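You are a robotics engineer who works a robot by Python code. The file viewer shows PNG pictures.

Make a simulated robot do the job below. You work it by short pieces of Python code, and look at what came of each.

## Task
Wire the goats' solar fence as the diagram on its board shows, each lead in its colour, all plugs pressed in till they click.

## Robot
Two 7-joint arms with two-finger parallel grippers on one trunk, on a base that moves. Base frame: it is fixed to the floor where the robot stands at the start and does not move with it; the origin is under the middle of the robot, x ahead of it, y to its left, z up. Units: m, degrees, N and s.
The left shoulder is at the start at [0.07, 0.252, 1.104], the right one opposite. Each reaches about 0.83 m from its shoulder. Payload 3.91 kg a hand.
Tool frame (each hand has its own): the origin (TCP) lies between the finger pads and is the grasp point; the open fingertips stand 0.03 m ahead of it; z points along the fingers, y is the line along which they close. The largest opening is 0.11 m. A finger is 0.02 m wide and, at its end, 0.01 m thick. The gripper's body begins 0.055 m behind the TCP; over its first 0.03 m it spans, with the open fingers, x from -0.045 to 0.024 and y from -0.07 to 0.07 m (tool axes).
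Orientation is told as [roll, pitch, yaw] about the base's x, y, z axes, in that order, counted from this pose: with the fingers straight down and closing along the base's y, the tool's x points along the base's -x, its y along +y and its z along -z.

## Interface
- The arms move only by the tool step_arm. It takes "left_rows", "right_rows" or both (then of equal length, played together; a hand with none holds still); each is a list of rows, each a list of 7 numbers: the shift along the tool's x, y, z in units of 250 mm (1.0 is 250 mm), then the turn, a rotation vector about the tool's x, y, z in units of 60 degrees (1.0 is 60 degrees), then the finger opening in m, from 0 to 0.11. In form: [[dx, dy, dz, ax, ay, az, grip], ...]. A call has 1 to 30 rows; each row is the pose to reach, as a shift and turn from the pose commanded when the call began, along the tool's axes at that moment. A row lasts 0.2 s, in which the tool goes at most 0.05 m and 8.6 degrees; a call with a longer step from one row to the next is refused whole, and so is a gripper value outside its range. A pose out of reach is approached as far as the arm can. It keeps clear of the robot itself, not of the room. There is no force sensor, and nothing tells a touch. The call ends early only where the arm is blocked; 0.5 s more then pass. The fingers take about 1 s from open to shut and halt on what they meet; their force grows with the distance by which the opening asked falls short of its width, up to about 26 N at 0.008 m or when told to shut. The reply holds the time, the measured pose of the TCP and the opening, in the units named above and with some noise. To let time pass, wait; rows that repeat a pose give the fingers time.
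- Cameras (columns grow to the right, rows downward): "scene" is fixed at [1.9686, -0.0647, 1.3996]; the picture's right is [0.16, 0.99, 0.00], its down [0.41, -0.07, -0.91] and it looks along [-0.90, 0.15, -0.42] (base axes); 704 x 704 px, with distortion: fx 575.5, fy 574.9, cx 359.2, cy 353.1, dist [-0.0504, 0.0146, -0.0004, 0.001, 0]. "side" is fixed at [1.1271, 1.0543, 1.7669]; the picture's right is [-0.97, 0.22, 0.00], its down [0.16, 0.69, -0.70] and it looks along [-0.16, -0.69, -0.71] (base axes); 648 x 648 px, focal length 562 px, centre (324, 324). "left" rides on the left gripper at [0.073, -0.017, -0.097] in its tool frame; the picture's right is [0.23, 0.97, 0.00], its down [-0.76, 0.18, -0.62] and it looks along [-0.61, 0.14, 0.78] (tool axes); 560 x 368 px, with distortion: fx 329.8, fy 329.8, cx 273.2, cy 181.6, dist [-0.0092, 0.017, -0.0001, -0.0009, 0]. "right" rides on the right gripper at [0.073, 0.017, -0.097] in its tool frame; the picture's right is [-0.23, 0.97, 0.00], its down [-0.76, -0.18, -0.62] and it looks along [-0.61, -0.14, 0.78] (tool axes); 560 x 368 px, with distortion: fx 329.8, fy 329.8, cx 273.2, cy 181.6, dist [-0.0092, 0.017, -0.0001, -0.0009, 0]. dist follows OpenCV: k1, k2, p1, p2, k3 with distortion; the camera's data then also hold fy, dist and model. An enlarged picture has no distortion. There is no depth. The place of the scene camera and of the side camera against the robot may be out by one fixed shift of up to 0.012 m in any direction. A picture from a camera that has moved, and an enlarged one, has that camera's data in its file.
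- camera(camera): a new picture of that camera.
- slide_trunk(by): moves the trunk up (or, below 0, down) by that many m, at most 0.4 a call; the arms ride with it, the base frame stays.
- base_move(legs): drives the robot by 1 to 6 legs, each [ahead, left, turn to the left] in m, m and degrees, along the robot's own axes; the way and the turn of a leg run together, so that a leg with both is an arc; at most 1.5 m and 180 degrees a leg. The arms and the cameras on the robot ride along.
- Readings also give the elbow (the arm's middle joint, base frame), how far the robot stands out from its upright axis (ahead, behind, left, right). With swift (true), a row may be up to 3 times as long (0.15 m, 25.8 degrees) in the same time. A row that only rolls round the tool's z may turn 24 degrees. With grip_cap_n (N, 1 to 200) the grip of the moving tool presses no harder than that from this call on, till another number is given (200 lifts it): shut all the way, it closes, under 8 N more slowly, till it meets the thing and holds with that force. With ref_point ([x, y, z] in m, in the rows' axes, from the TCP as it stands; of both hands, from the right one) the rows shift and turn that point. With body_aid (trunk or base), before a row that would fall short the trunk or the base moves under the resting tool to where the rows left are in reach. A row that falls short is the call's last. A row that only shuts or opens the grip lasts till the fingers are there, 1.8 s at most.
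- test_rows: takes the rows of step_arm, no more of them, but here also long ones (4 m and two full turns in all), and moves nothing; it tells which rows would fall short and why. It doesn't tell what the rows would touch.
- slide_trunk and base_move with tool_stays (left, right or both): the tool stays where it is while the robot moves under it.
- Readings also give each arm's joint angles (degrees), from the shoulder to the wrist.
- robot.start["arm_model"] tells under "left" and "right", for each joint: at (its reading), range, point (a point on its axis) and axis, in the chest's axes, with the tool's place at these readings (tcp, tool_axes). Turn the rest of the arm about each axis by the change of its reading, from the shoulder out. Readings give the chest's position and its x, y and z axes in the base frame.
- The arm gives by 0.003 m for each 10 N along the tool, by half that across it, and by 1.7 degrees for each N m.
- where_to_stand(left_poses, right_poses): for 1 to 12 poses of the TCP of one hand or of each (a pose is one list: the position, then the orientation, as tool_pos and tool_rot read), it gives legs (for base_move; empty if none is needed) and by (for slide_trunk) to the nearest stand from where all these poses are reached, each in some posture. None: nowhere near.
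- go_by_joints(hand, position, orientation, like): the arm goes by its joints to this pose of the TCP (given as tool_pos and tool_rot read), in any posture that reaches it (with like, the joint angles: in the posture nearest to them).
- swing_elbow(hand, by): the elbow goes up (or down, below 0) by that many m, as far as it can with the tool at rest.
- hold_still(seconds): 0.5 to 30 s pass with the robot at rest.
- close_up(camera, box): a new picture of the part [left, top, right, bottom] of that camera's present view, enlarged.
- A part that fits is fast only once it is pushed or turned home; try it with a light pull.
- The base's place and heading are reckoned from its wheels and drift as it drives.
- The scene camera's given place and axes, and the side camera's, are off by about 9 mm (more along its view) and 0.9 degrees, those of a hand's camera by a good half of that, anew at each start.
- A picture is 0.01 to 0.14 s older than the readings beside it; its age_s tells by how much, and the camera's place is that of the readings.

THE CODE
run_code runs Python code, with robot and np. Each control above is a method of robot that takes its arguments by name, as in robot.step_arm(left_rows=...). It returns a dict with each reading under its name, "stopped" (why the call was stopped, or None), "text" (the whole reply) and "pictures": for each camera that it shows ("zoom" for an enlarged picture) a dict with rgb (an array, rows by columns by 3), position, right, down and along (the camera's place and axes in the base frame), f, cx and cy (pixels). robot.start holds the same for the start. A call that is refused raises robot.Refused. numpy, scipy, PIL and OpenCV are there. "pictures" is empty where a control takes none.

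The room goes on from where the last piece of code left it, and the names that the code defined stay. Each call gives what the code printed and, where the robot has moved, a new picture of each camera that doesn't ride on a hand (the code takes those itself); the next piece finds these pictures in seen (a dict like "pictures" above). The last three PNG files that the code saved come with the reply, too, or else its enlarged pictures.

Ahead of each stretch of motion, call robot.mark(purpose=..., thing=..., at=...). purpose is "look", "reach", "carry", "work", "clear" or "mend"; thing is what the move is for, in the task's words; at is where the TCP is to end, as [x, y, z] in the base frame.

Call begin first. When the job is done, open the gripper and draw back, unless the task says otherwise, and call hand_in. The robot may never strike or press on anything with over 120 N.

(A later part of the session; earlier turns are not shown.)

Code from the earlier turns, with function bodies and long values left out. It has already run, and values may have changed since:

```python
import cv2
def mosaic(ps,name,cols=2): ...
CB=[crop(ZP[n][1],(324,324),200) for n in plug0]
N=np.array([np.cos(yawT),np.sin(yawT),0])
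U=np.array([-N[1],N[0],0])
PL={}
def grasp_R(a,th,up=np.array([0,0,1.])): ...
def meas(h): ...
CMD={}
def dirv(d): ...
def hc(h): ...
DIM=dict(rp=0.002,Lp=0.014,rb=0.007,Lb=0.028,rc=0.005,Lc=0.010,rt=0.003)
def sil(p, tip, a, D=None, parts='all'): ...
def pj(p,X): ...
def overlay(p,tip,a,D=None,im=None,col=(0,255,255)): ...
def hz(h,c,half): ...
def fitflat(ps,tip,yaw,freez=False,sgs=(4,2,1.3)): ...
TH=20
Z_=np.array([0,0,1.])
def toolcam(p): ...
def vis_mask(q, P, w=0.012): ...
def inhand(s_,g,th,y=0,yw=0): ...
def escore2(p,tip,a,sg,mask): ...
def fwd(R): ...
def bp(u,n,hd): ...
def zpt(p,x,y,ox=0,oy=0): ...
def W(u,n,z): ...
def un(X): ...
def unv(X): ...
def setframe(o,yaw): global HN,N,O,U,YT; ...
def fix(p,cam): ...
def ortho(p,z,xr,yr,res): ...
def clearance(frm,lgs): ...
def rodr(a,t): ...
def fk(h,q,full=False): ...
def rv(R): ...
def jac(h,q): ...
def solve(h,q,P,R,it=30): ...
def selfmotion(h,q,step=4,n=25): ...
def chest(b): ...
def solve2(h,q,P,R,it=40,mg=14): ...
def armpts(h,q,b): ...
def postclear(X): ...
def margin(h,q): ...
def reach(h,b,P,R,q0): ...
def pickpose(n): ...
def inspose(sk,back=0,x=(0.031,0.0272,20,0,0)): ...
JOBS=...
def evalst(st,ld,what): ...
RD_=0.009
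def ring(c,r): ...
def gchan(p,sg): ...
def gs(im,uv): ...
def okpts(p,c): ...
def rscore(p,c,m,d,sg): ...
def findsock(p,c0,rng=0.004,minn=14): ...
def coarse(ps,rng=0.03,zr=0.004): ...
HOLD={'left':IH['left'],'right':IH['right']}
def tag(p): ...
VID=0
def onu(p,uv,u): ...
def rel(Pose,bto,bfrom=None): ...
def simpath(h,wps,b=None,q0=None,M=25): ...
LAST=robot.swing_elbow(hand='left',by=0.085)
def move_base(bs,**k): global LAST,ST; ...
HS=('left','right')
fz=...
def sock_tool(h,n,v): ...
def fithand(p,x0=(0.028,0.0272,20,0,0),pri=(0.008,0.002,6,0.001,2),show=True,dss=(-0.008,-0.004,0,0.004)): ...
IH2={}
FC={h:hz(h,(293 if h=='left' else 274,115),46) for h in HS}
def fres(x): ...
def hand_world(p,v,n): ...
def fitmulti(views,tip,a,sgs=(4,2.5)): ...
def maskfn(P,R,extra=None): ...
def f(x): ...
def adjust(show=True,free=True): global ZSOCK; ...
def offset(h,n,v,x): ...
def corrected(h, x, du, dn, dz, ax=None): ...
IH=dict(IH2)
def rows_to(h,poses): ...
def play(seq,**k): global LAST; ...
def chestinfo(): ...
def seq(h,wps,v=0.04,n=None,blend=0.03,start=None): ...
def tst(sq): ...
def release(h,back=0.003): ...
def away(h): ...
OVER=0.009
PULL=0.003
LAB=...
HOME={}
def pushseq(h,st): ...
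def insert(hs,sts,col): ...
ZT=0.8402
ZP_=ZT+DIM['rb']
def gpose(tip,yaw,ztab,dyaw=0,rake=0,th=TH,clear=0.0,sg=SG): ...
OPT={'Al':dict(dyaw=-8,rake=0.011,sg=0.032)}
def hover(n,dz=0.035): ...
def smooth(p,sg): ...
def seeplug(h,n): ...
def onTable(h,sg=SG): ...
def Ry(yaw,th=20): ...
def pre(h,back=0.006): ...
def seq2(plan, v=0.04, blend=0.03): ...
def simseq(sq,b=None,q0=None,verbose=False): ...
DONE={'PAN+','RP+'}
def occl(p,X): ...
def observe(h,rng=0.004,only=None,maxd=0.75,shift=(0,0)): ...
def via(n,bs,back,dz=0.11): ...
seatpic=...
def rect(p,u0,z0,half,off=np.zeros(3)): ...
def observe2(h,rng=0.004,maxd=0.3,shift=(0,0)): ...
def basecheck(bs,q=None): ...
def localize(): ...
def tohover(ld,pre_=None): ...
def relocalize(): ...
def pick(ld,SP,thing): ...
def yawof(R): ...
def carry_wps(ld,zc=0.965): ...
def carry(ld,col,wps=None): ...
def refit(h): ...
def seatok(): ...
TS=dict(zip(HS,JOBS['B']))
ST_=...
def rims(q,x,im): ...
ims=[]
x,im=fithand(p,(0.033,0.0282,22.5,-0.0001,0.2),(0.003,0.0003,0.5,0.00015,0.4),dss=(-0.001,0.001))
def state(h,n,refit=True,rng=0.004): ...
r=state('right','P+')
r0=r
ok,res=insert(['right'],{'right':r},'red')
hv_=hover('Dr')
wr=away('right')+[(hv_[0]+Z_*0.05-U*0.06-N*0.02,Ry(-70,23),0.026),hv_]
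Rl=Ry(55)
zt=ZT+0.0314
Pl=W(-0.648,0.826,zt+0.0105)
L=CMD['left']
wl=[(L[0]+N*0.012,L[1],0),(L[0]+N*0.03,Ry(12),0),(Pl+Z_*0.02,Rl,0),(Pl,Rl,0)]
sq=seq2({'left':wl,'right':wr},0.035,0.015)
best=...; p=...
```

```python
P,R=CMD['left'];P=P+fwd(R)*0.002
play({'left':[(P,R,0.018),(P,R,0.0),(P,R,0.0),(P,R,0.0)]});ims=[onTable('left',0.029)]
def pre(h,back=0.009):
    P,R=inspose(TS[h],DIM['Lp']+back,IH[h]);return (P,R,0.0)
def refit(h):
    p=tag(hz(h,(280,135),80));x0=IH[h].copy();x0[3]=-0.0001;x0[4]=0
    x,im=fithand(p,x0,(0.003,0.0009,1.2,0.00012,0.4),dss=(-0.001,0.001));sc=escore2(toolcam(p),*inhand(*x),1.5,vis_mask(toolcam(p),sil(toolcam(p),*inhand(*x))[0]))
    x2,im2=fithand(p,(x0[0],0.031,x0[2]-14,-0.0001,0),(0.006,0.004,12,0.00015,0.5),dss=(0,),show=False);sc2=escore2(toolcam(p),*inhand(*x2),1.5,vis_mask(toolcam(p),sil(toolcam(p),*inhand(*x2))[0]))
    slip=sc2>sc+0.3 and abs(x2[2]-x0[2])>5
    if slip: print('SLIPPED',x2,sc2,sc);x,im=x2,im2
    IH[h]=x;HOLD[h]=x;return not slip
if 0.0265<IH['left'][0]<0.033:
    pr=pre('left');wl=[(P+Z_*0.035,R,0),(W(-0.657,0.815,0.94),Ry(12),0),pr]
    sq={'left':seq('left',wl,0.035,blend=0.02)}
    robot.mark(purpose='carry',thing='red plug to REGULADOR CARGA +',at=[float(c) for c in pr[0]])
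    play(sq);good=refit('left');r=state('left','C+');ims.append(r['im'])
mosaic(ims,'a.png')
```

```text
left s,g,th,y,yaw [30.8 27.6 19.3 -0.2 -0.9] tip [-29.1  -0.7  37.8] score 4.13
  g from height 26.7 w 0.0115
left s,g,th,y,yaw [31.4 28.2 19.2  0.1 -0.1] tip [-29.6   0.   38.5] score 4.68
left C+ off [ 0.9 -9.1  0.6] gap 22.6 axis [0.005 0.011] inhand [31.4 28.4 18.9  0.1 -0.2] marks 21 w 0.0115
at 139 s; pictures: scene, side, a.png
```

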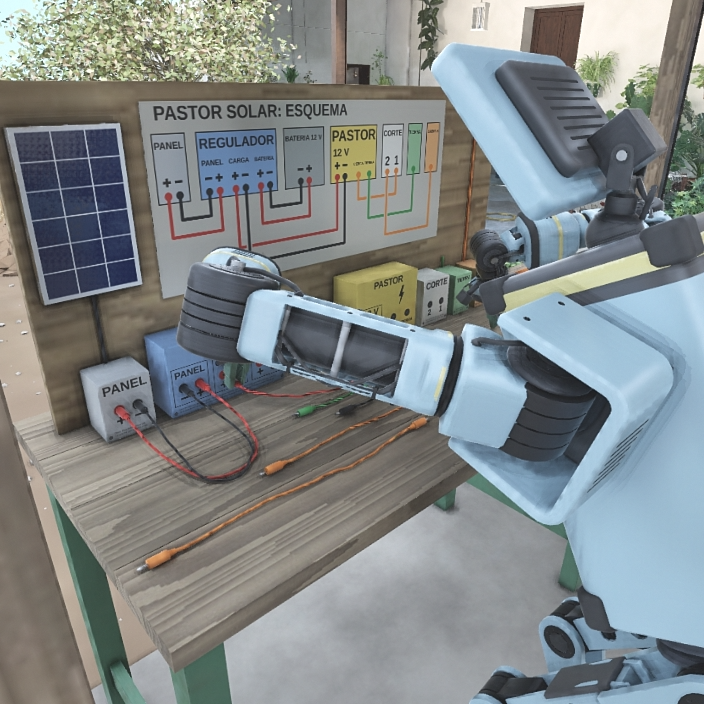

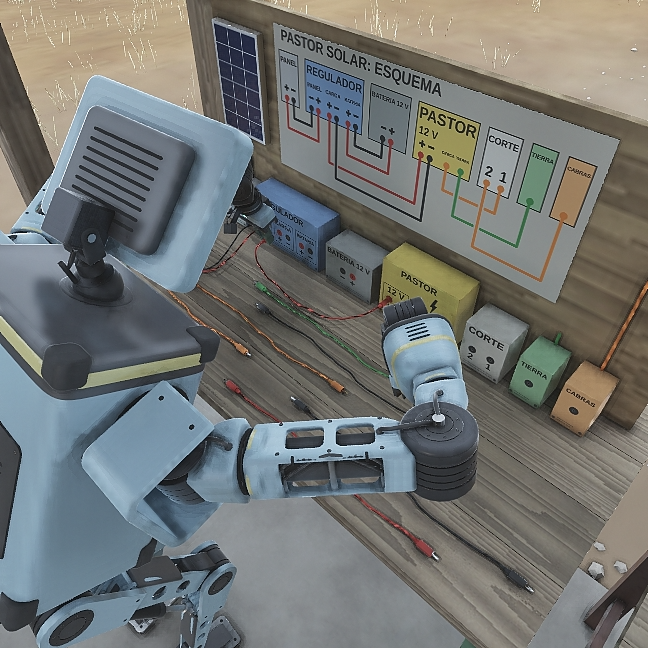

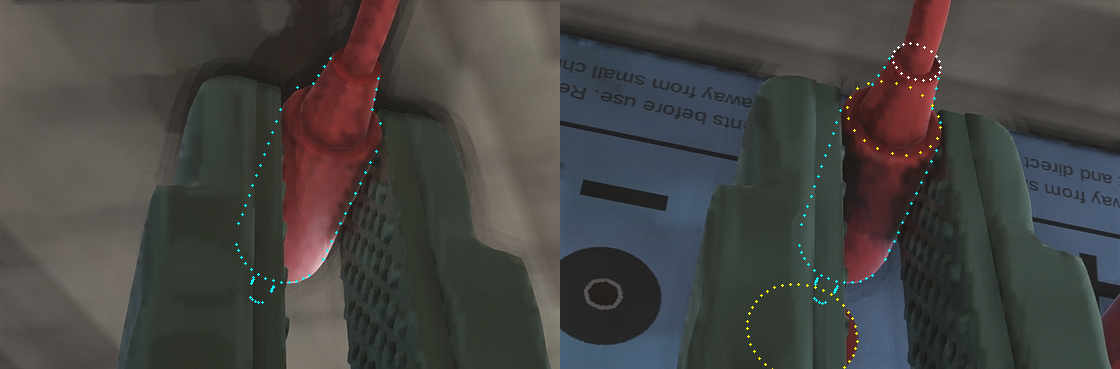

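```python
ok,res=insert(['left'],{'left':r},'red');print(ok);ims=[res['left']['im']]
def letgo(h,col):
    robot.mark(purpose='clear',thing='%s plug in %s'%(col,LAB[TS[h]]),at=[float(c) for c in CMD[h][0]+Z_*0.05]);release(h,0.0025);DONE.add(TS[h])
def onward(h,n):
    hv_=hover(n);sg=1 if h=='left' else -1;p0=un(CMD[h][0]);p1=un(hv_[0])
    return away(h)+[(W(p0[0]*0.25+p1[0]*0.75,max(0.84,0.82*0.25+0.75*p1[1]),0.965),Ry(sg*68,OPT.get(n,{}).get('th',20)),hv_[2]),hv_]
if ok:
    letgo('left','red');sq={'left':seq('left',onward('left','Dl'),0.04,blend=0.02)};simseq(sq)
    if tst(sq):
        robot.mark(purpose='reach',thing='plugs of a black lead',at=[float(c) for c in hover('Dl')[0]])
        play(sq);SP={h:seeplug(h,'D'+h[0]) for h in HS};ims+=[SP['left']['full']]+[SP[h]['im'] for h in HS]
mosaic(ims,'a.png')
```

```text
left C+ off [ 0.4 14.1  0.6] gap -0.6 axis [-0.007 -0.022] inhand [31.1 28.1 19.   0.1 -0.1] marks 21 w 0.0115
left C+ off [ 0.5 14.1  0.4] gap -0.6 axis [-0.003  0.004] inhand [31.2 28.2 18.9  0.2 -0. ] marks 22 w 0.0115
chest [-2.6 -7.7  0.5] base [-0.4003  1.435   0.    ] give {'left': [0.7, -2.4, -1.5], 'right': [-3.5, -1.4, -1.4]}
True
left post 0.16 margin 11 7 q [ 140.   11. -120.   90.  105.  -84.  161.]
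left Dl vs map [-0.9 -0.2  0. ] yaw -0.4 free z -0.5 score 2.69 2.69
right Dr vs map [-2.3  0.9  0. ] yaw -0.4 free z -1.1 score 2.57 2.59
at 147 s; pictures: scene, side, a.png
```

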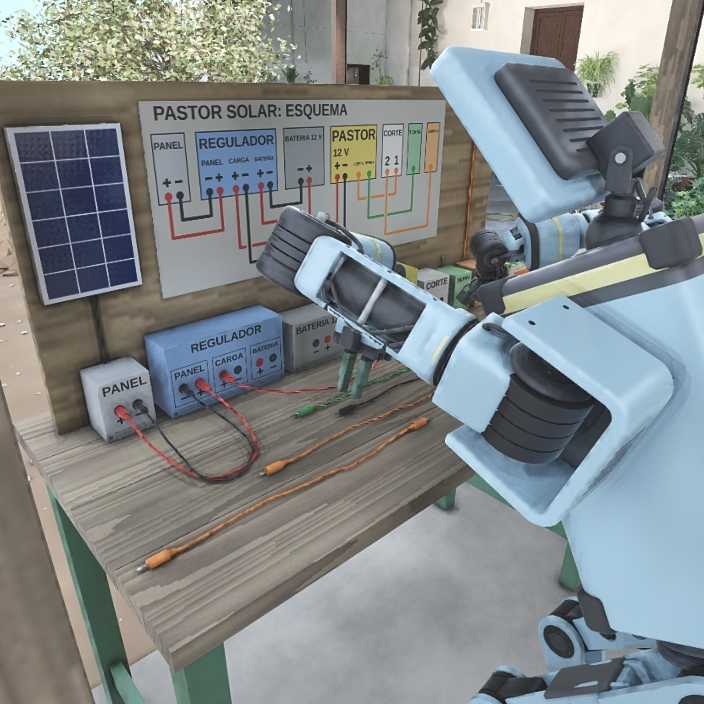

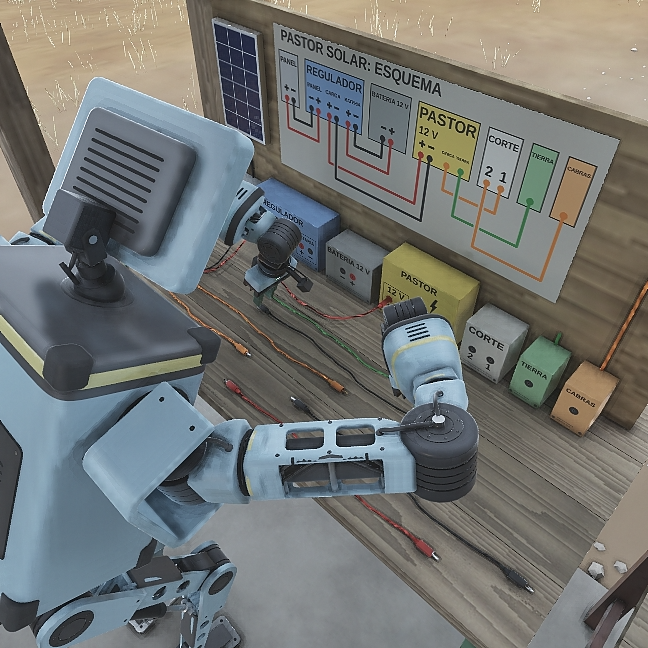

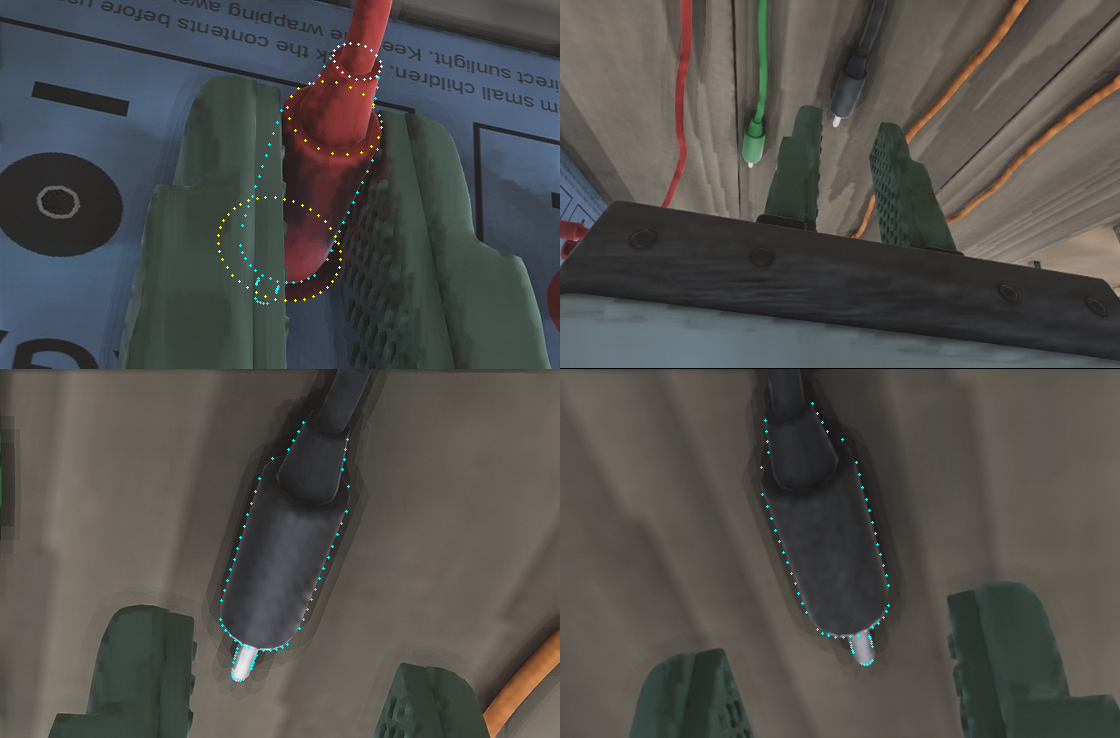

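```python
SG=0.0292
def gpose(tip,yaw,ztab,dyaw=0,rake=0,th=TH,clear=0.0,sg=None):
    a=dirv(yaw);G=np.array(tip)-a*(sg or SG);R=grasp_R(dirv(yaw+dyaw),th);t=np.radians(th)
    zt=ztab+clear+0.03*np.cos(t)+0.0095*np.sin(t);G[2]=ztab+DIM['rb'];g=(zt-G[2])/np.cos(t)
    P=G-R[:,2]*g
    if rake: y=R[:,1]*np.sign(R[:,1]@N);P=P+y*rake
    return P,R
for n in('Dr','Cl','El'): OPT[n]=dict(th=23,sg=0.030)
def carry_wps(ld,zc=0.965):
    out={}
    for h,sg in(('left',1),('right',-1)):
        P,R=CMD[h];p0=un(P);pr=pre(h);p1=un(pr[0]);y0=yawof(R);th=IH[h][2];du=np.clip((p1[0]-p0[0])*0.12,-0.02,0.02)
        out[h]=[(P+Z_*0.045+U*(sg*0.010+du),R,0),(W(p0[0]*0.45+p1[0]*0.55+sg*0.005,max(0.835,p0[1]*0.55+0.45*0.81),zc),Ry(y0*0.5,th),0),(W(p1[0],0.815,0.955),Ry(y0*0.04,th),0),pr]
    return out
def grab_carry(ld,col,SP):
    global TS,ST_
    TS=dict(zip(HS,JOBS[ld]))
    if not all(SP[h]['d']<0.008 and abs(SP[h]['dy'])<6 for h in HS): print('check plugs');return []
    ims=pick(ld,SP,'plugs of a %s lead'%col) or []
    if ims and seatok() and carry(ld,col):
        good=[refit(h) for h in HS];ST_={h:state(h,TS[h]) for h in HS};ims+=[ST_[h]['im'] for h in HS if ST_[h]]
    return ims
ims=grab_carry('D','black',SP)
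if ims: mosaic(ims,'a.png')
```

```text
height error {'left': 0.1, 'right': 2.3}
left s,g,th,y,yaw [30.1 27.8 19.4  0.1  0.1] tip [-28.4   0.1  37.7] score 2.41
  g from height 27.8 w 0.0115
right s,g,th,y,yaw [29.4 28.  22.4  0.  -0.1] tip [-27.2  -0.   39.2] score 2.46
  g from height 27.8 w 0.0117
left post 0.185 margin 11 7 q [ 135.   33. -116.   82.   91.  -62.   49.]
right post 0.775 margin 19 6 q [ 127.   27. -103.   82. -101.   69. -120.]
arms apart 0.297
span 0.470 -> max 0.463, end 0.369 16 rows
left s,g,th,y,yaw [30.  27.2 19.6 -0.1  0.2] tip [-28.2   0.   37.2] score 2.49
right s,g,th,y,yaw [29.2 27.6 22.2 -0.1 -0. ] tip [-27.   -0.1  38.6] score 3.34
left C- off [ 0.1 -9.7 -1.3] gap 23.2 axis [-0.007 -0.011] inhand [30.  27.2 19.9 -0.   0.4] marks 15 w 0.0115
right P- off [ 1.6 -8.6 -0.6] gap 22.1 axis [0.003 0.005] inhand [29.3 27.8 22.1  0.  -0.1] marks 14 w 0.0117
at 152 s; pictures: scene, side, a.png
```

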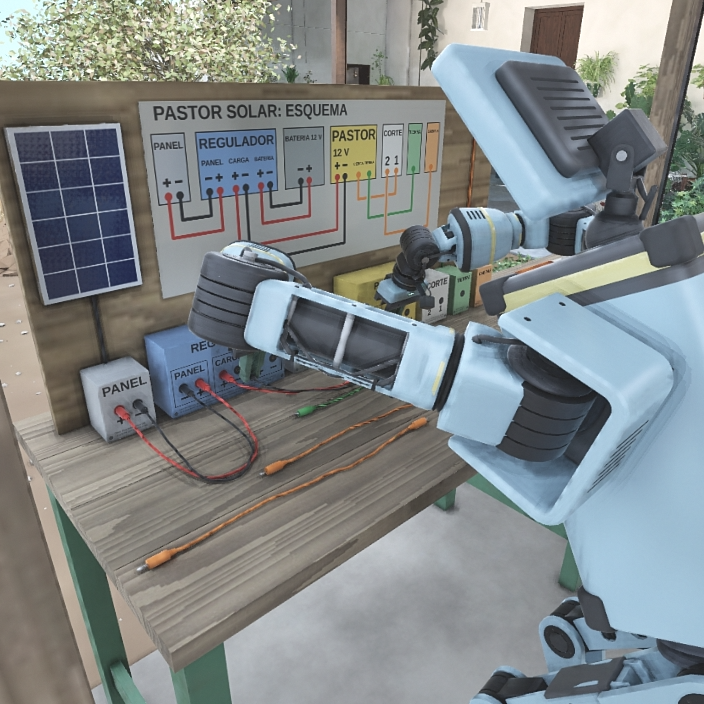

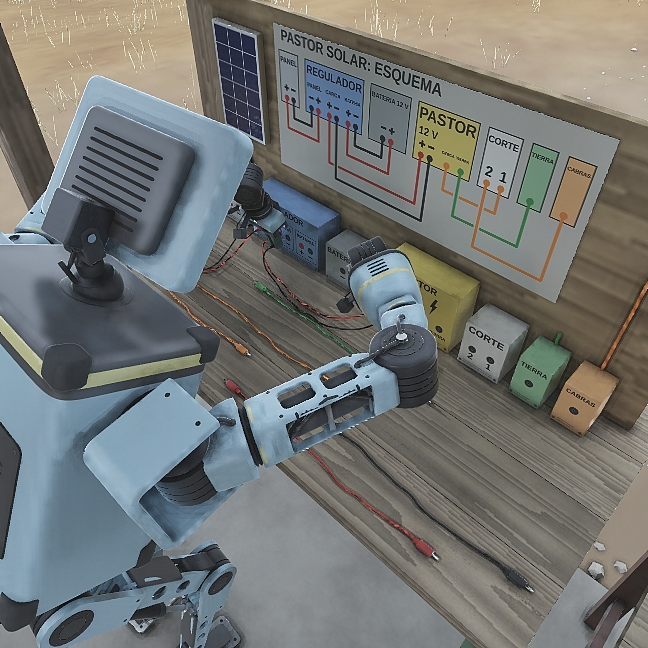

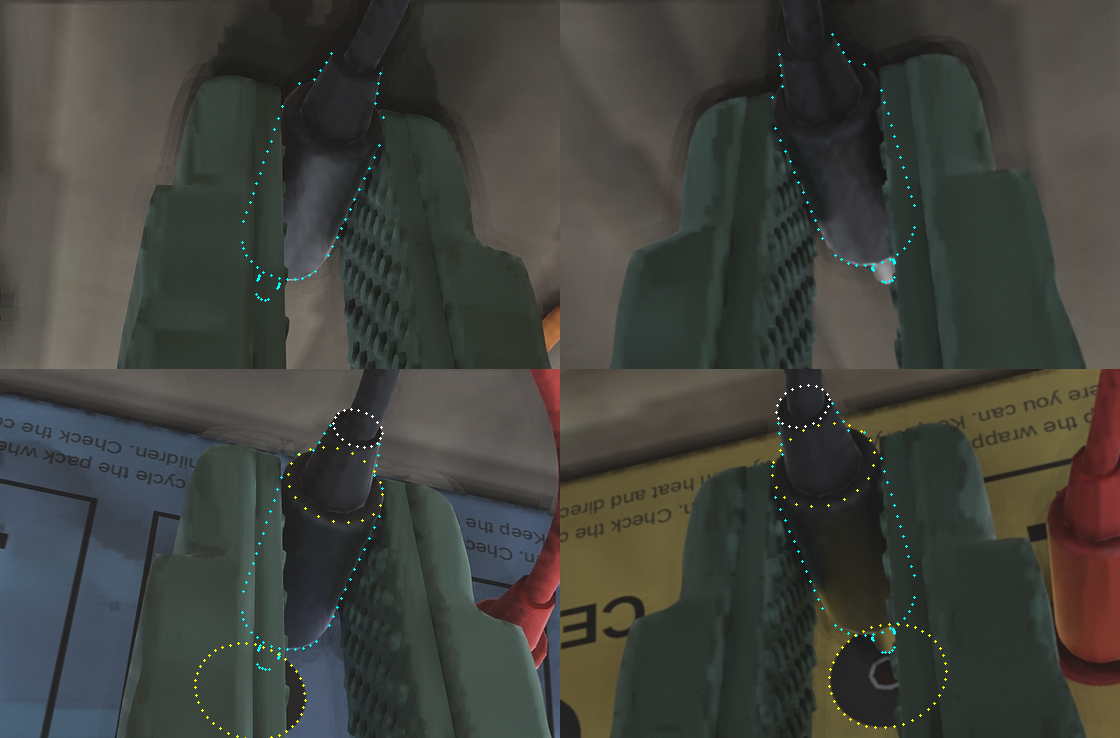

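```python
def plug_in(h,col,st=None):
    st=st or state(h,TS[h])
    if st is None or np.hypot(st['off'][0],st['off'][2])>0.006 or st['off'][1]>-0.0008: print('not aligned');return False,[st['im']] if st else []
    ok,res=insert([h],{h:st},col);print(h,'ok' if ok else 'FAILED')
    if ok: letgo(h,col)
    return ok,[res[h]['im']] if res[h] else []
def run(sq,purpose,thing):
    simseq(sq)
    if not tst(sq): return False
    robot.mark(purpose=purpose,thing=thing,at=[float(c) for c in list(sq.values())[0][-1][0]]);play(sq);return not LAST['stopped']
ok,ims=plug_in('right','black',ST_['right'])
if ok and run({'right':seq('right',onward('right','Cr'),0.04,blend=0.02)},'reach','plugs of the green lead'):
    ok,i2=plug_in('left','black');ims+=i2
    if ok and run({'left':seq('left',onward('left','Cl'),0.04,blend=0.02)},'reach','plugs of the green lead'):
        SP={h:seeplug(h,'C'+h[0]) for h in HS};ims+=[SP[h]['im'] for h in HS]+[SP[h]['full'] for h in HS]
mosaic(ims,'a.png')
```

```text
right P- off [ 0.2 12.1 -0.4] gap 1.4 axis [ 0.003 -0.019] inhand [28.9 27.6 22.1 -0.  -0.2] marks 12 w 0.0117
chest [-2.5 -4.2  3.7] base [-0.4003  1.4356  0.    ] give {'left': [0.6, 2.7, 2.0], 'right': [-2.1, 8.8, 2.9]}
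NOT HOME
right FAILED
at 154 s; pictures: scene, side, a.png
```

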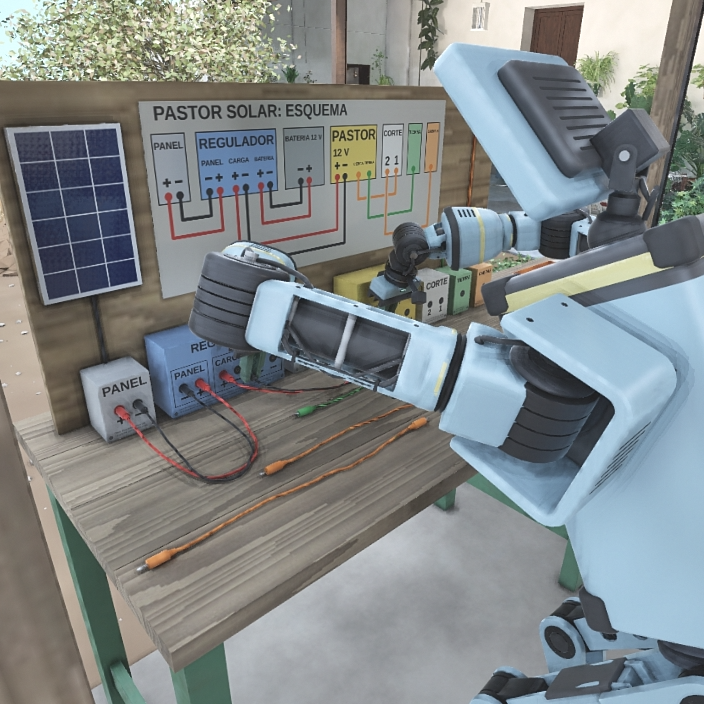

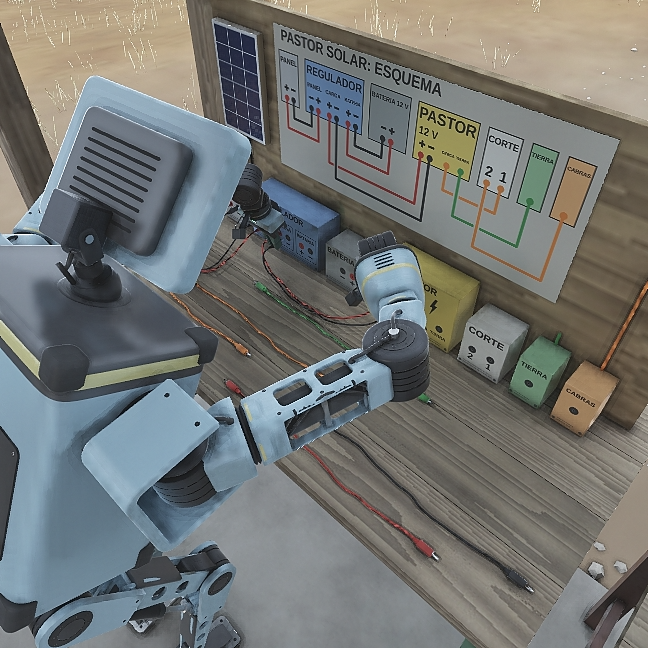

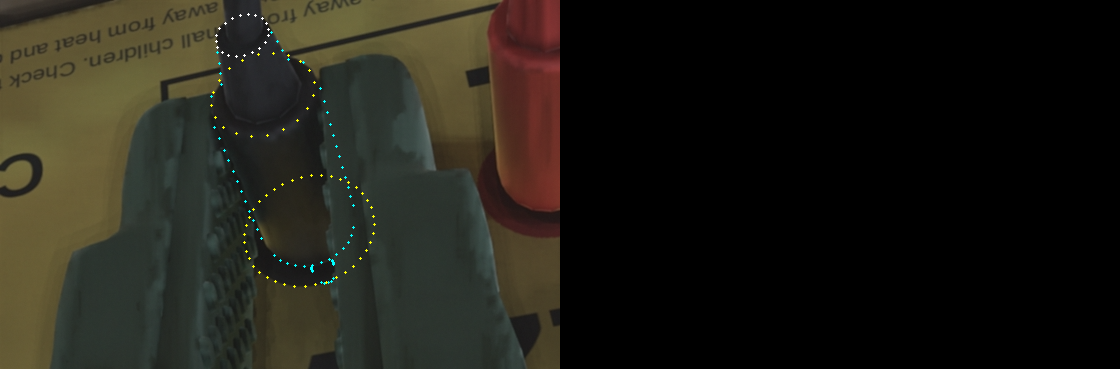

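```python
h='right';P,R=CMD[h];Hm=HOME[h][0]
play({h:[(P-N*0.002-Z_*0.0005,R,0.0)]*2+[(Hm-N*0.004-Z_*0.0004,R,0.0),(Hm+N*0.0005,R,0.0),(Hm+N*PULL,R,0.0)]})
r=state(h,TS[h]);chestinfo();ims=[r['im']]
def insert(hs,sts,col):
    robot.mark(purpose='work',thing=' and '.join('%s plug into %s'%(col,LAB[TS[h]]) for h in hs),at=[float(c) for c in CMD[hs[0]][0]-N*0.02])
    sq={h:pushseq(h,sts[h]) for h in hs};n=max(len(v) for v in sq.values());play({h:[v[0]]*(n-len(v))+v for h,v in sq.items()})
    res={h:state(h,TS[h]) for h in hs}
    if any(res[h] is None or res[h]['gap']>0.002 for h in hs): chestinfo();print('NOT HOME');return False,res
    play({h:[(HOME[h][0]-N*OVER*0.4-Z_*0.0004,HOME[h][1],0.0),(HOME[h][0]+N*0.0005,HOME[h][1],0.0),(HOME[h][0]+N*PULL,HOME[h][1],0.0)] for h in hs})
    r0=res;res={h:state(h,TS[h]) for h in hs}
    return all(res[h] is not None and res[h]['gap']+1.5*res[h]['off'][2]<0.0012 and res[h]['gap']<r0[h]['gap']+0.001 for h in hs),res
OVER=0.010
if r['gap']+1.5*r['off'][2]<0.001:
    letgo('right','black')
    if run({'right':seq('right',onward('right','Cr'),0.04,blend=0.02)},'reach','plugs of the green lead'):
        ok,i2=plug_in('left','black');ims+=i2
        if ok and run({'left':seq('left',onward('left','Cl'),0.04,blend=0.02)},'reach','plugs of the green lead'):
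            SP={h:seeplug(h,'C'+h[0]) for h in HS};ims+=[SP[h]['im'] for h in HS]+[SP['left']['full'],seatpic(['P-'],'side',26)]
mosaic(ims,'a.png')
```

```text
right P- off [ 0.2 13.2 -0.1] gap 0.3 axis [-0.001  0.012] inhand [28.  27.7 21.8 -0.1  0.1] marks 11 w 0.0117
chest [-2.6 -7.1  3.1] base [-0.4002  1.435   0.    ] give {'left': [-0.3, -0.6, -0.7], 'right': [-2.9, -4.5, -1.5]}
right post 0.778 margin 21 6 q [ 130.   41. -108.   90.  -95.   94.  -41.]
left C- off [  0.3 -10.2  -0.4] gap 23.7 axis [-0.007 -0.012] inhand [30.  27.2 20.  -0.   0.3] marks 15 w 0.0115
left C- off [ 0.1 13.7  0.2] gap -0.2 axis [ 0.002 -0.02 ] inhand [30.1 27.2 20.  -0.   0.3] marks 15 w 0.0115
left C- off [ 0.1 13.5 -0.2] gap -0.0 axis [0.003 0.012] inhand [29.9 27.2 19.6 -0.   0.2] marks 16 w 0.0115
left ok
left post 0.175 margin 21 7 q [ 136.   16. -119.   82.   99.  -89.  151.]
left Cl vs map [-1.3  0.5  0. ] yaw -3.9 free z -1.3 score 4.35 4.39
right Cr vs map [-0.9  1.1  0. ] yaw -0.2 free z -1.6 score 4.44 4.49
at 168 s; pictures: scene, side, a.png
```

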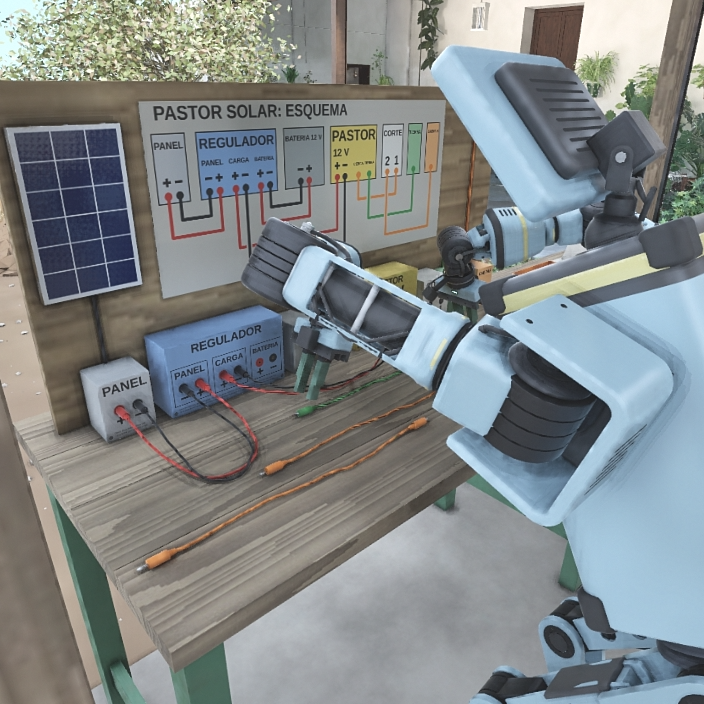

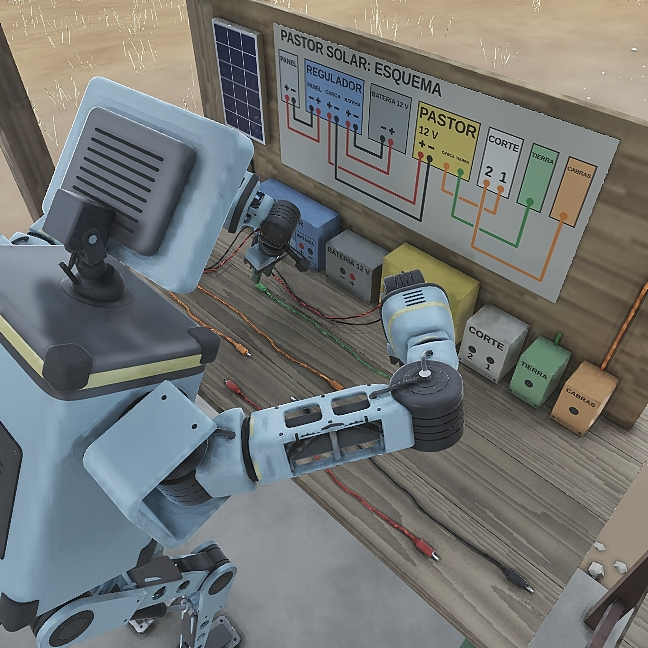

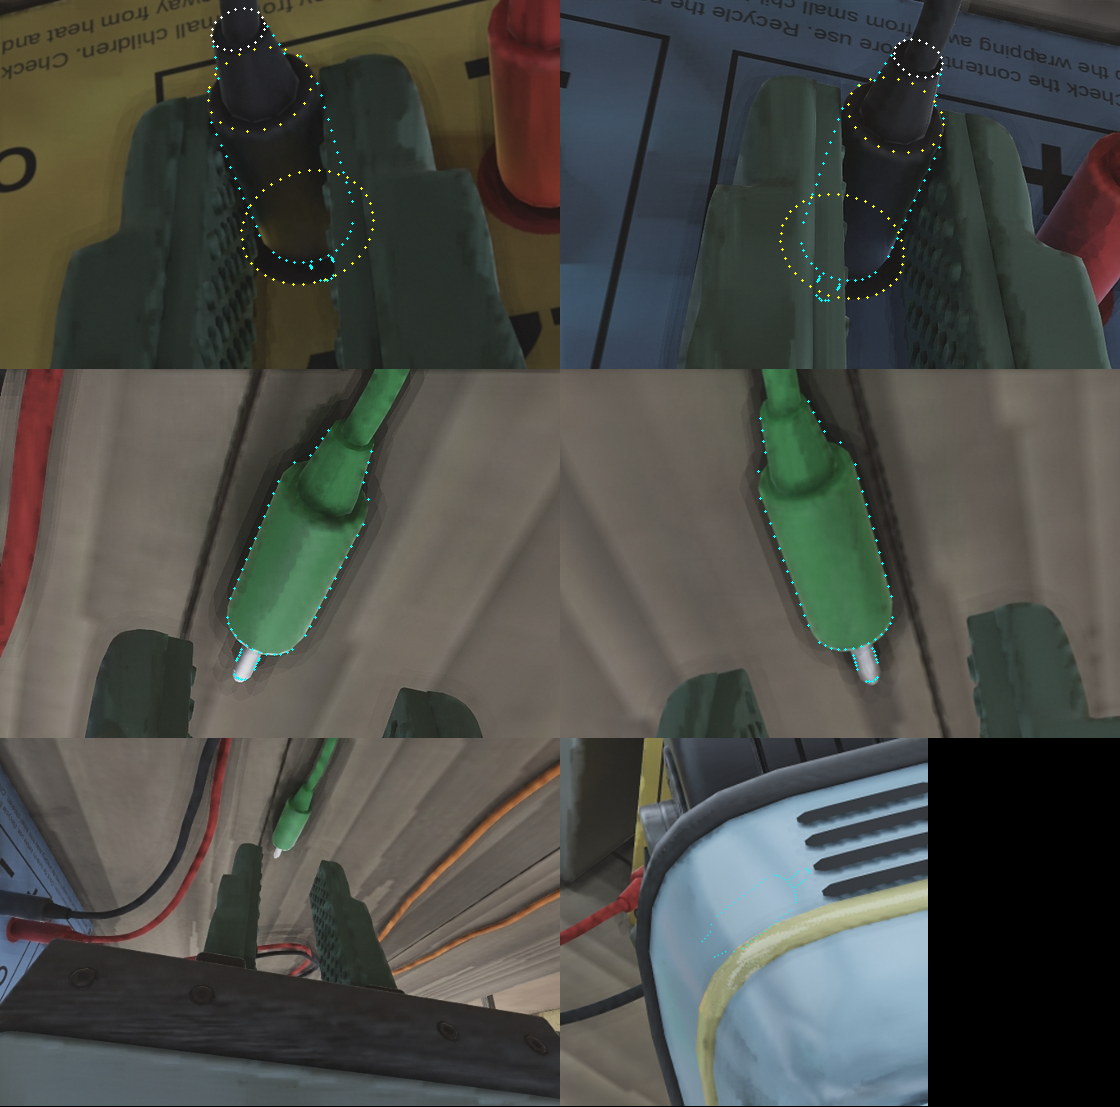

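```python
def lift_and_shift(ld,col,SP,st,mid):
    global TS
    TS=dict(zip(HS,JOBS[ld]));ims=pick(ld,SP,'plugs of the %s lead'%col) or []
    if not(ims and seatok()): return ims,False
    wps={}
    for h,sg in(('left',1),('right',-1)):
        P,R=CMD[h];u,n,z,yw=mid[h];wps[h]=[(P+Z_*0.05+U*sg*0.012,R,0),(W(u,n,z),Ry(yw,IH[h][2]+3),0)]
    sq=seq2(wps,0.04,0.025);bs=bp(st[0],st[1],180+st[2]);qq=simseq(sq);basecheck(bs,qq)
    if not tst(sq): return ims,False
    robot.mark(purpose='carry',thing='%s lead to %s and %s'%(col,LAB[TS['left']],LAB[TS['right']]),at=[float(c) for c in pre('left')[0]])
    play(sq);move_base(bs);localize();return ims,True
def down_to_pre(col,back=0.012,wait=None):
    wps={}
    for h in HS:
        pr=pre(h,back);p1=un(pr[0]);wps[h]=[(W(p1[0],0.82,0.96),Ry(0,IH[h][2]),0),pr]
        if wait and h in wait: wps[h]=wait[h]
    if not run(seq2(wps,0.04,0.025),'carry','%s lead to %s and %s'%(col,LAB[TS['left']],LAB[TS['right']])): return None
    v0=VID;good=[refit(h) for h in HS];relocalize();return {h:state(h,TS[h],rng=0.005) for h in HS if not(wait and h in wait)}
ims,ok=lift_and_shift('C','green',SP,(-0.20,1.405,0),{'left':(-0.425,0.895,1.02,22),'right':(-0.105,0.895,1.02,-22)})
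if ok:
    ST_=down_to_pre('green');ims+=[ST_[h]['im'] for h in HS if ST_ and ST_[h]]
mosaic(ims,'a.png')
```

```text
height error {'left': -0.1, 'right': -0.0}
left s,g,th,y,yaw [30.2 28.  22.6 -0.  -0.3] tip [-27.9  -0.2  39.6] score 4.17
  g from height 27.6 w 0.0119
right s,g,th,y,yaw [29.2 26.8 19.2  0.1 -0.1] tip [-27.5   0.1  36.4] score 3.63
  g from height 26.0 w 0.0116
left post 0.295 margin 23 7 q [ 147.    9. -108.   93.   92.  -81.  103.]
right post 0.859 margin 21 6 q [ 143.   54. -104.  110.  -97.   86. -102.]
arms apart 0.259
('left', 'post', 0.33, 'min n arm', 0.941, 'tcp n', 0.865, 'end', array([-0.222,  0.865,  1.02 ]))
('right', 'post', 0.882, 'min n arm', 0.933, 'tcp n', 0.866, 'end', array([0.098, 0.866, 1.02 ]))
base n
1.405
base [-0.2009  1.3987] -0.2 None chest axes: [[-0.6988, -0.5209, -0.4903], [0.5978, -0.8016, -0.0004], [-0.3928, -0.2934, 0.8716]]
left 44 marks [ 2.45 -1.45]
right 18 marks [0.9 0.3]
 rms 0.29 max 1.3 view err [0.5 0.9 0.4 1.  1.9 0.4]
base [-0.204  1.398] -0.3
left post 0.536 margin 22 2 q [ 131.   -1. -110.   70.   86.  -69.   74.]
right post 1.07 margin 27 1 q [ 130.   45. -106.   93.  -98.   68. -130.]
arms apart 0.217
left s,g,th,y,yaw [30.2 27.9 22.3 -0.  -0. ] tip [-27.9  -0.1  39.3] score 3.95
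right s,g,th,y,yaw [29.9 27.8 18.4 -0.1 -0.2] tip [-28.4  -0.2  37.2] score 3.31
marks 21
left PT off [  1.4 -10.8   0.3] gap 24.3 axis [0.    0.012] inhand [30.3 28.  22.1 -0.  -0.2] marks 13 w 0.0119
right T off [ -1.8 -10.    2. ] gap 23.5 axis [0.005 0.016] inhand [30.  27.9 18.4 -0.2 -0.3] marks 9 w 0.0116
at 178 s; pictures: scene, side, a.png
```

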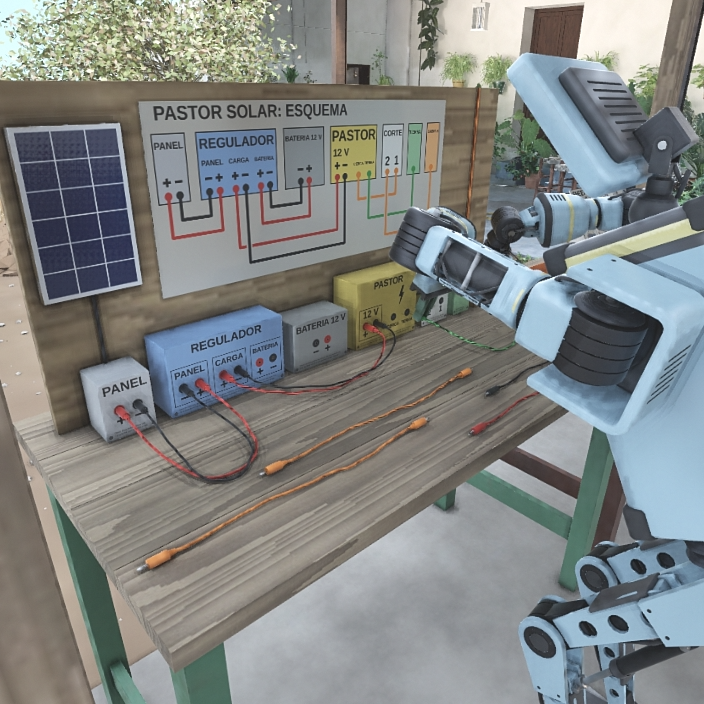

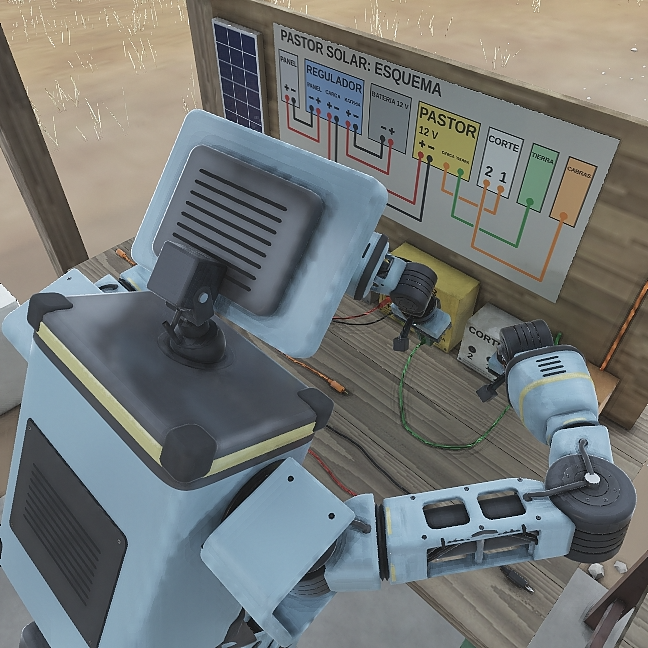

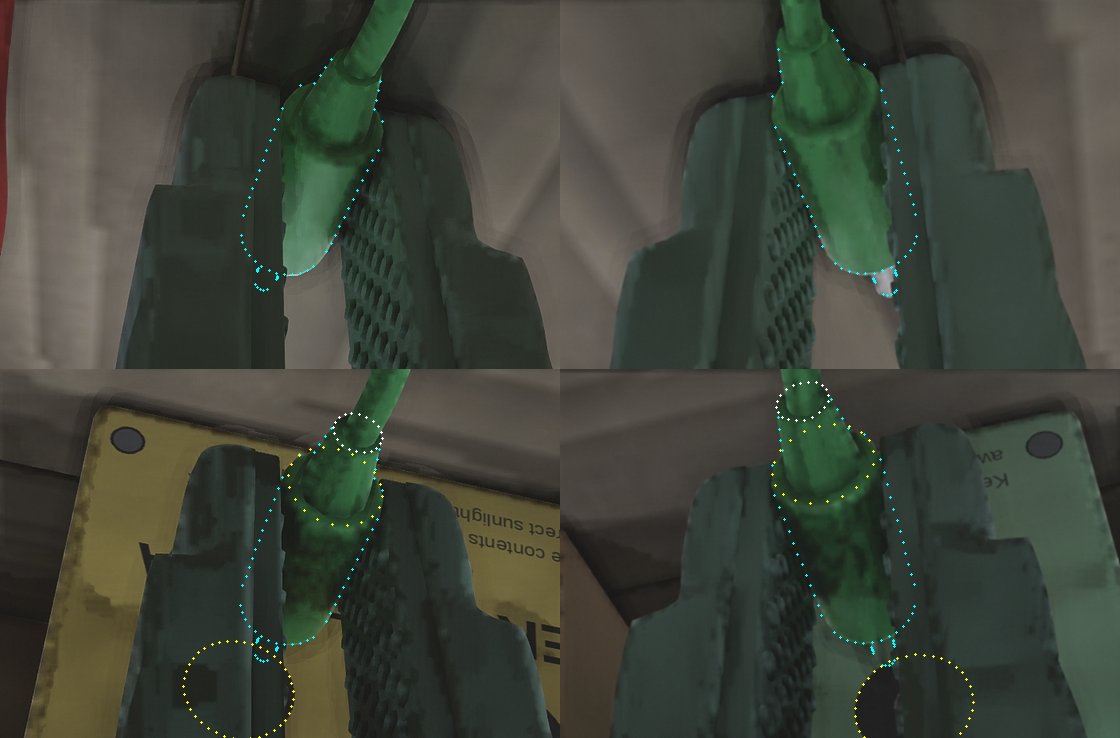

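```python
def both_in(col,order,nxt,thing):
    ims=[]
    for i,h in enumerate(order):
        ok,i2=plug_in(h,col,ST_[h] if i==0 and ST_.get(h) else None);ims+=i2
        if not ok: return False,ims
        if not run({h:seq(h,nxt(h),0.04,blend=0.02)},'reach',thing): return False,ims
    return True,ims
ok,ims=both_in('green',('left','right'),lambda h:onward(h,'E'+h[0]),'plugs of an orange lead')
if ok: SP={h:seeplug(h,'E'+h[0]) for h in HS};ims+=[SP[h]['im'] for h in HS]+[SP[h]['full'] for h in HS]
mosaic(ims,'a.png')
```

```text
left PT off [ 0.2 13.9  0.1] gap -0.4 axis [-0.003 -0.006] inhand [30.3 27.9 22.   0.   0. ] marks 17 w 0.0119
left PT off [ 0.2 13.8 -0. ] gap -0.3 axis [0.    0.017] inhand [30.3 27.9 22.   0.  -0. ] marks 14 w 0.0119
left ok
left post 0.243 margin 14 3 q [ 155.   79. -133.  116.   73.  -94.  127.]
right T off [-1.8 -9.7  2. ] gap 23.2 axis [0.    0.016] inhand [30.1 28.  18.3 -0.1 -0. ] marks 10 w 0.0116
right T off [-0.  14.1  0.8] gap -0.6 axis [-0.002 -0.031] inhand [30.2 27.9 18.9 -0.1  0. ] marks 12 w 0.0116
right T off [-0.1 13.9  0.8] gap -0.4 axis [ 0.002 -0.015] inhand [30.  27.9 19.5 -0.1 -0.1] marks 9 w 0.0116
right ok
right post 0.715 margin 18 2 q [ 130.   -5. -104.   88.  -79.   95.   -1.]
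left El vs map [-2.1 -2.4  0. ] yaw -0.8 free z 0.7 score 4.28 4.29
right Er vs map [-2.1 -0.1  0. ] yaw -0.3 free z -1.0 score 4.30 4.32
at 193 s; pictures: scene, side, a.png
```

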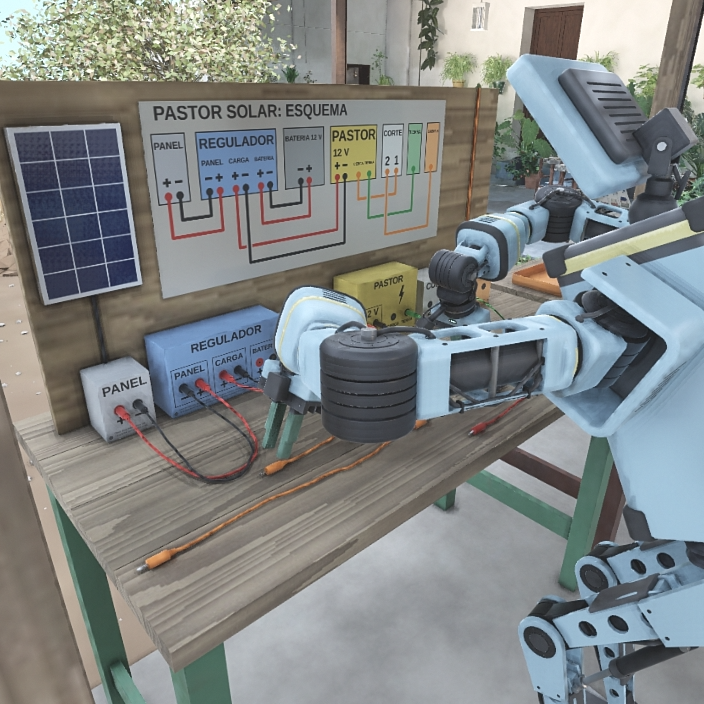

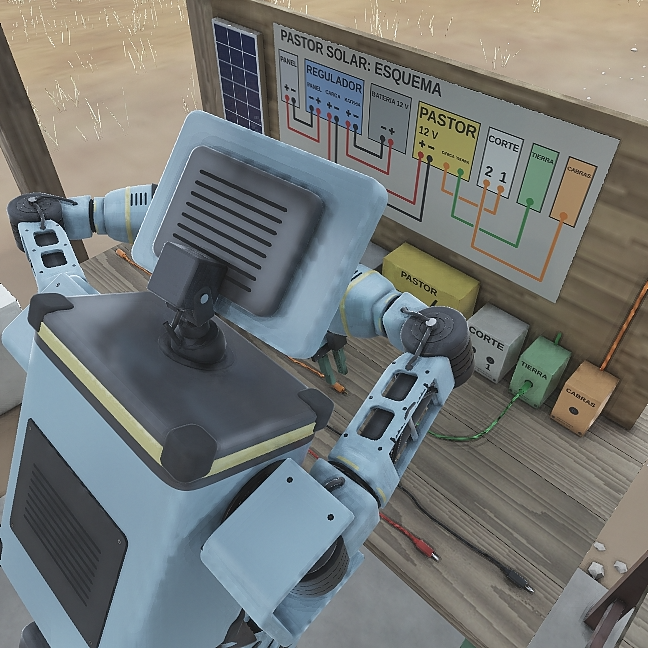

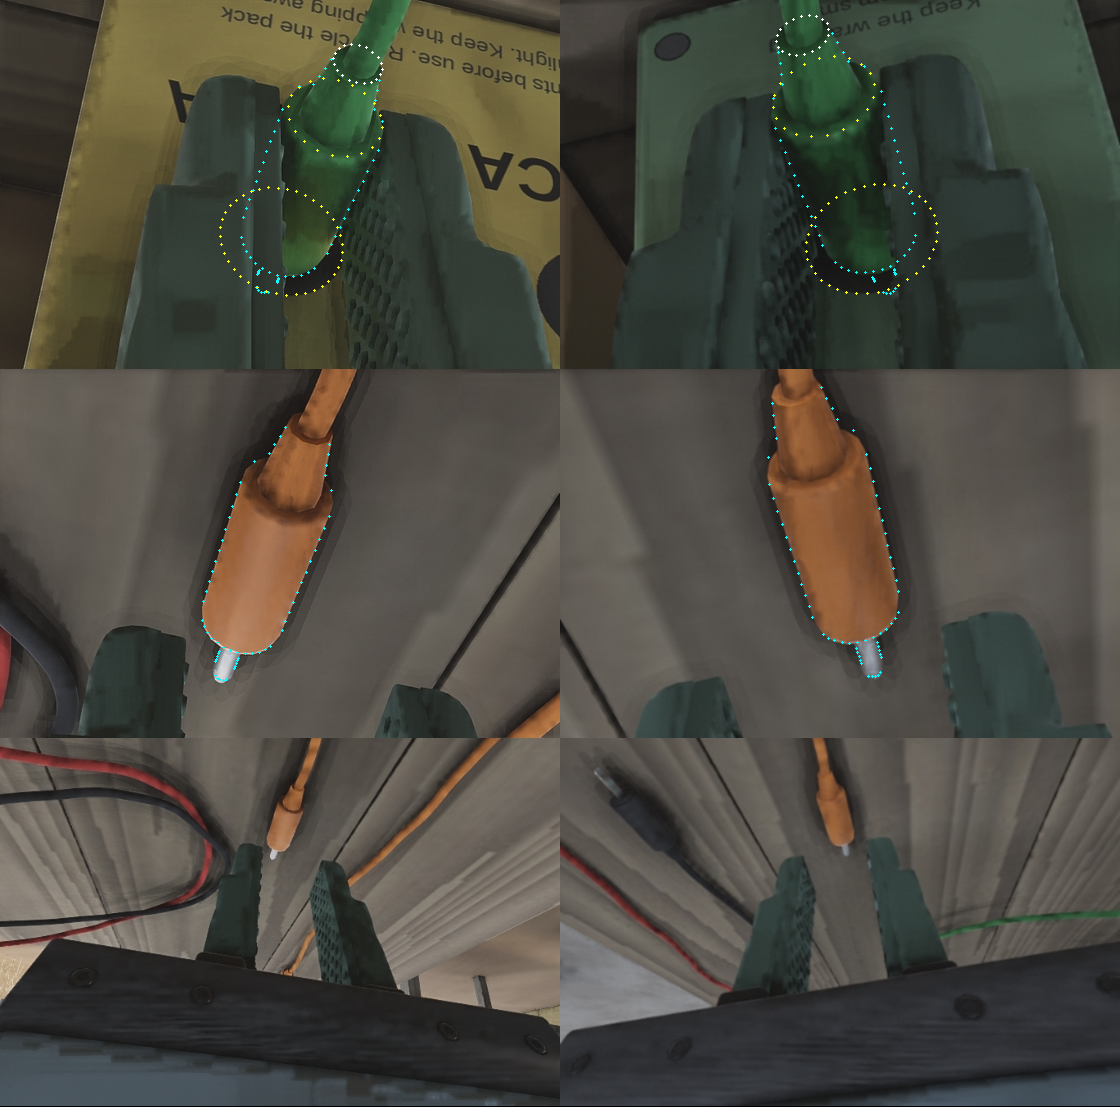

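```python
def carry_wps(ld,zc=1.03):
    out={}
    for h,sg in(('left',1),('right',-1)):
        P,R=CMD[h];p0=un(P);pr=pre(h,0.010);p1=un(pr[0]);y0=yawof(R);th=IH[h][2];du=np.clip((p1[0]-p0[0])*0.12,-0.02,0.02)
        out[h]=[(P+Z_*0.05+U*(sg*0.012+du),R,0),(W(p0[0]*0.4+p1[0]*0.6,p0[1]*0.6+0.4*0.84,zc),Ry(y0*0.45,th+2),0),(W(p1[0],0.83,0.975),Ry(y0*0.03,th),0),pr]
    return out
ims=grab_carry('E','orange',SP)
if ims: mosaic(ims,'a.png')
```

```text
height error {'left': 0.8, 'right': 0.5}
left s,g,th,y,yaw [29.1 27.3 22.3 -0.1  0.6] tip [-27.    0.2  38.3] score 4.12
  g from height 26.8 w 0.0118
right s,g,th,y,yaw [29.6 26.4 18.9  0.1 -0.4] tip [-28.  -0.  36.] score 4.1
  g from height 26.0 w 0.0117
left post 0.242 margin 16 6 q [ 128.    8. -104.   77.   80.  -72.   73.]
right post 0.714 margin 17 6 q [ 127.   34. -102.   91. -100.   72. -121.]
arms apart 0.172
span 0.465 -> max 0.459, end 0.177 19 rows
left s,g,th,y,yaw [30.1 28.5 21.2 -0.1 -0.6] tip [-28.1  -0.4  39.4] score 3.6
right s,g,th,y,yaw [30.6 27.6 17.9 -0.1 -0.5] tip [-29.1  -0.3  37. ] score 3.52
left CERCA off [ -0.1 -11.1  -0.4] gap 24.6 axis [0.01  0.026] inhand [30.2 28.7 20.7 -0.2 -0.8] marks 7 w 0.0118
right K1 off [-2.7 -8.   1.1] gap 21.5 axis [0.012 0.016] inhand [30.7 27.8 17.8 -0.1 -0.5] marks 12 w 0.0117
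at 200 s; pictures: scene, side, a.png
```

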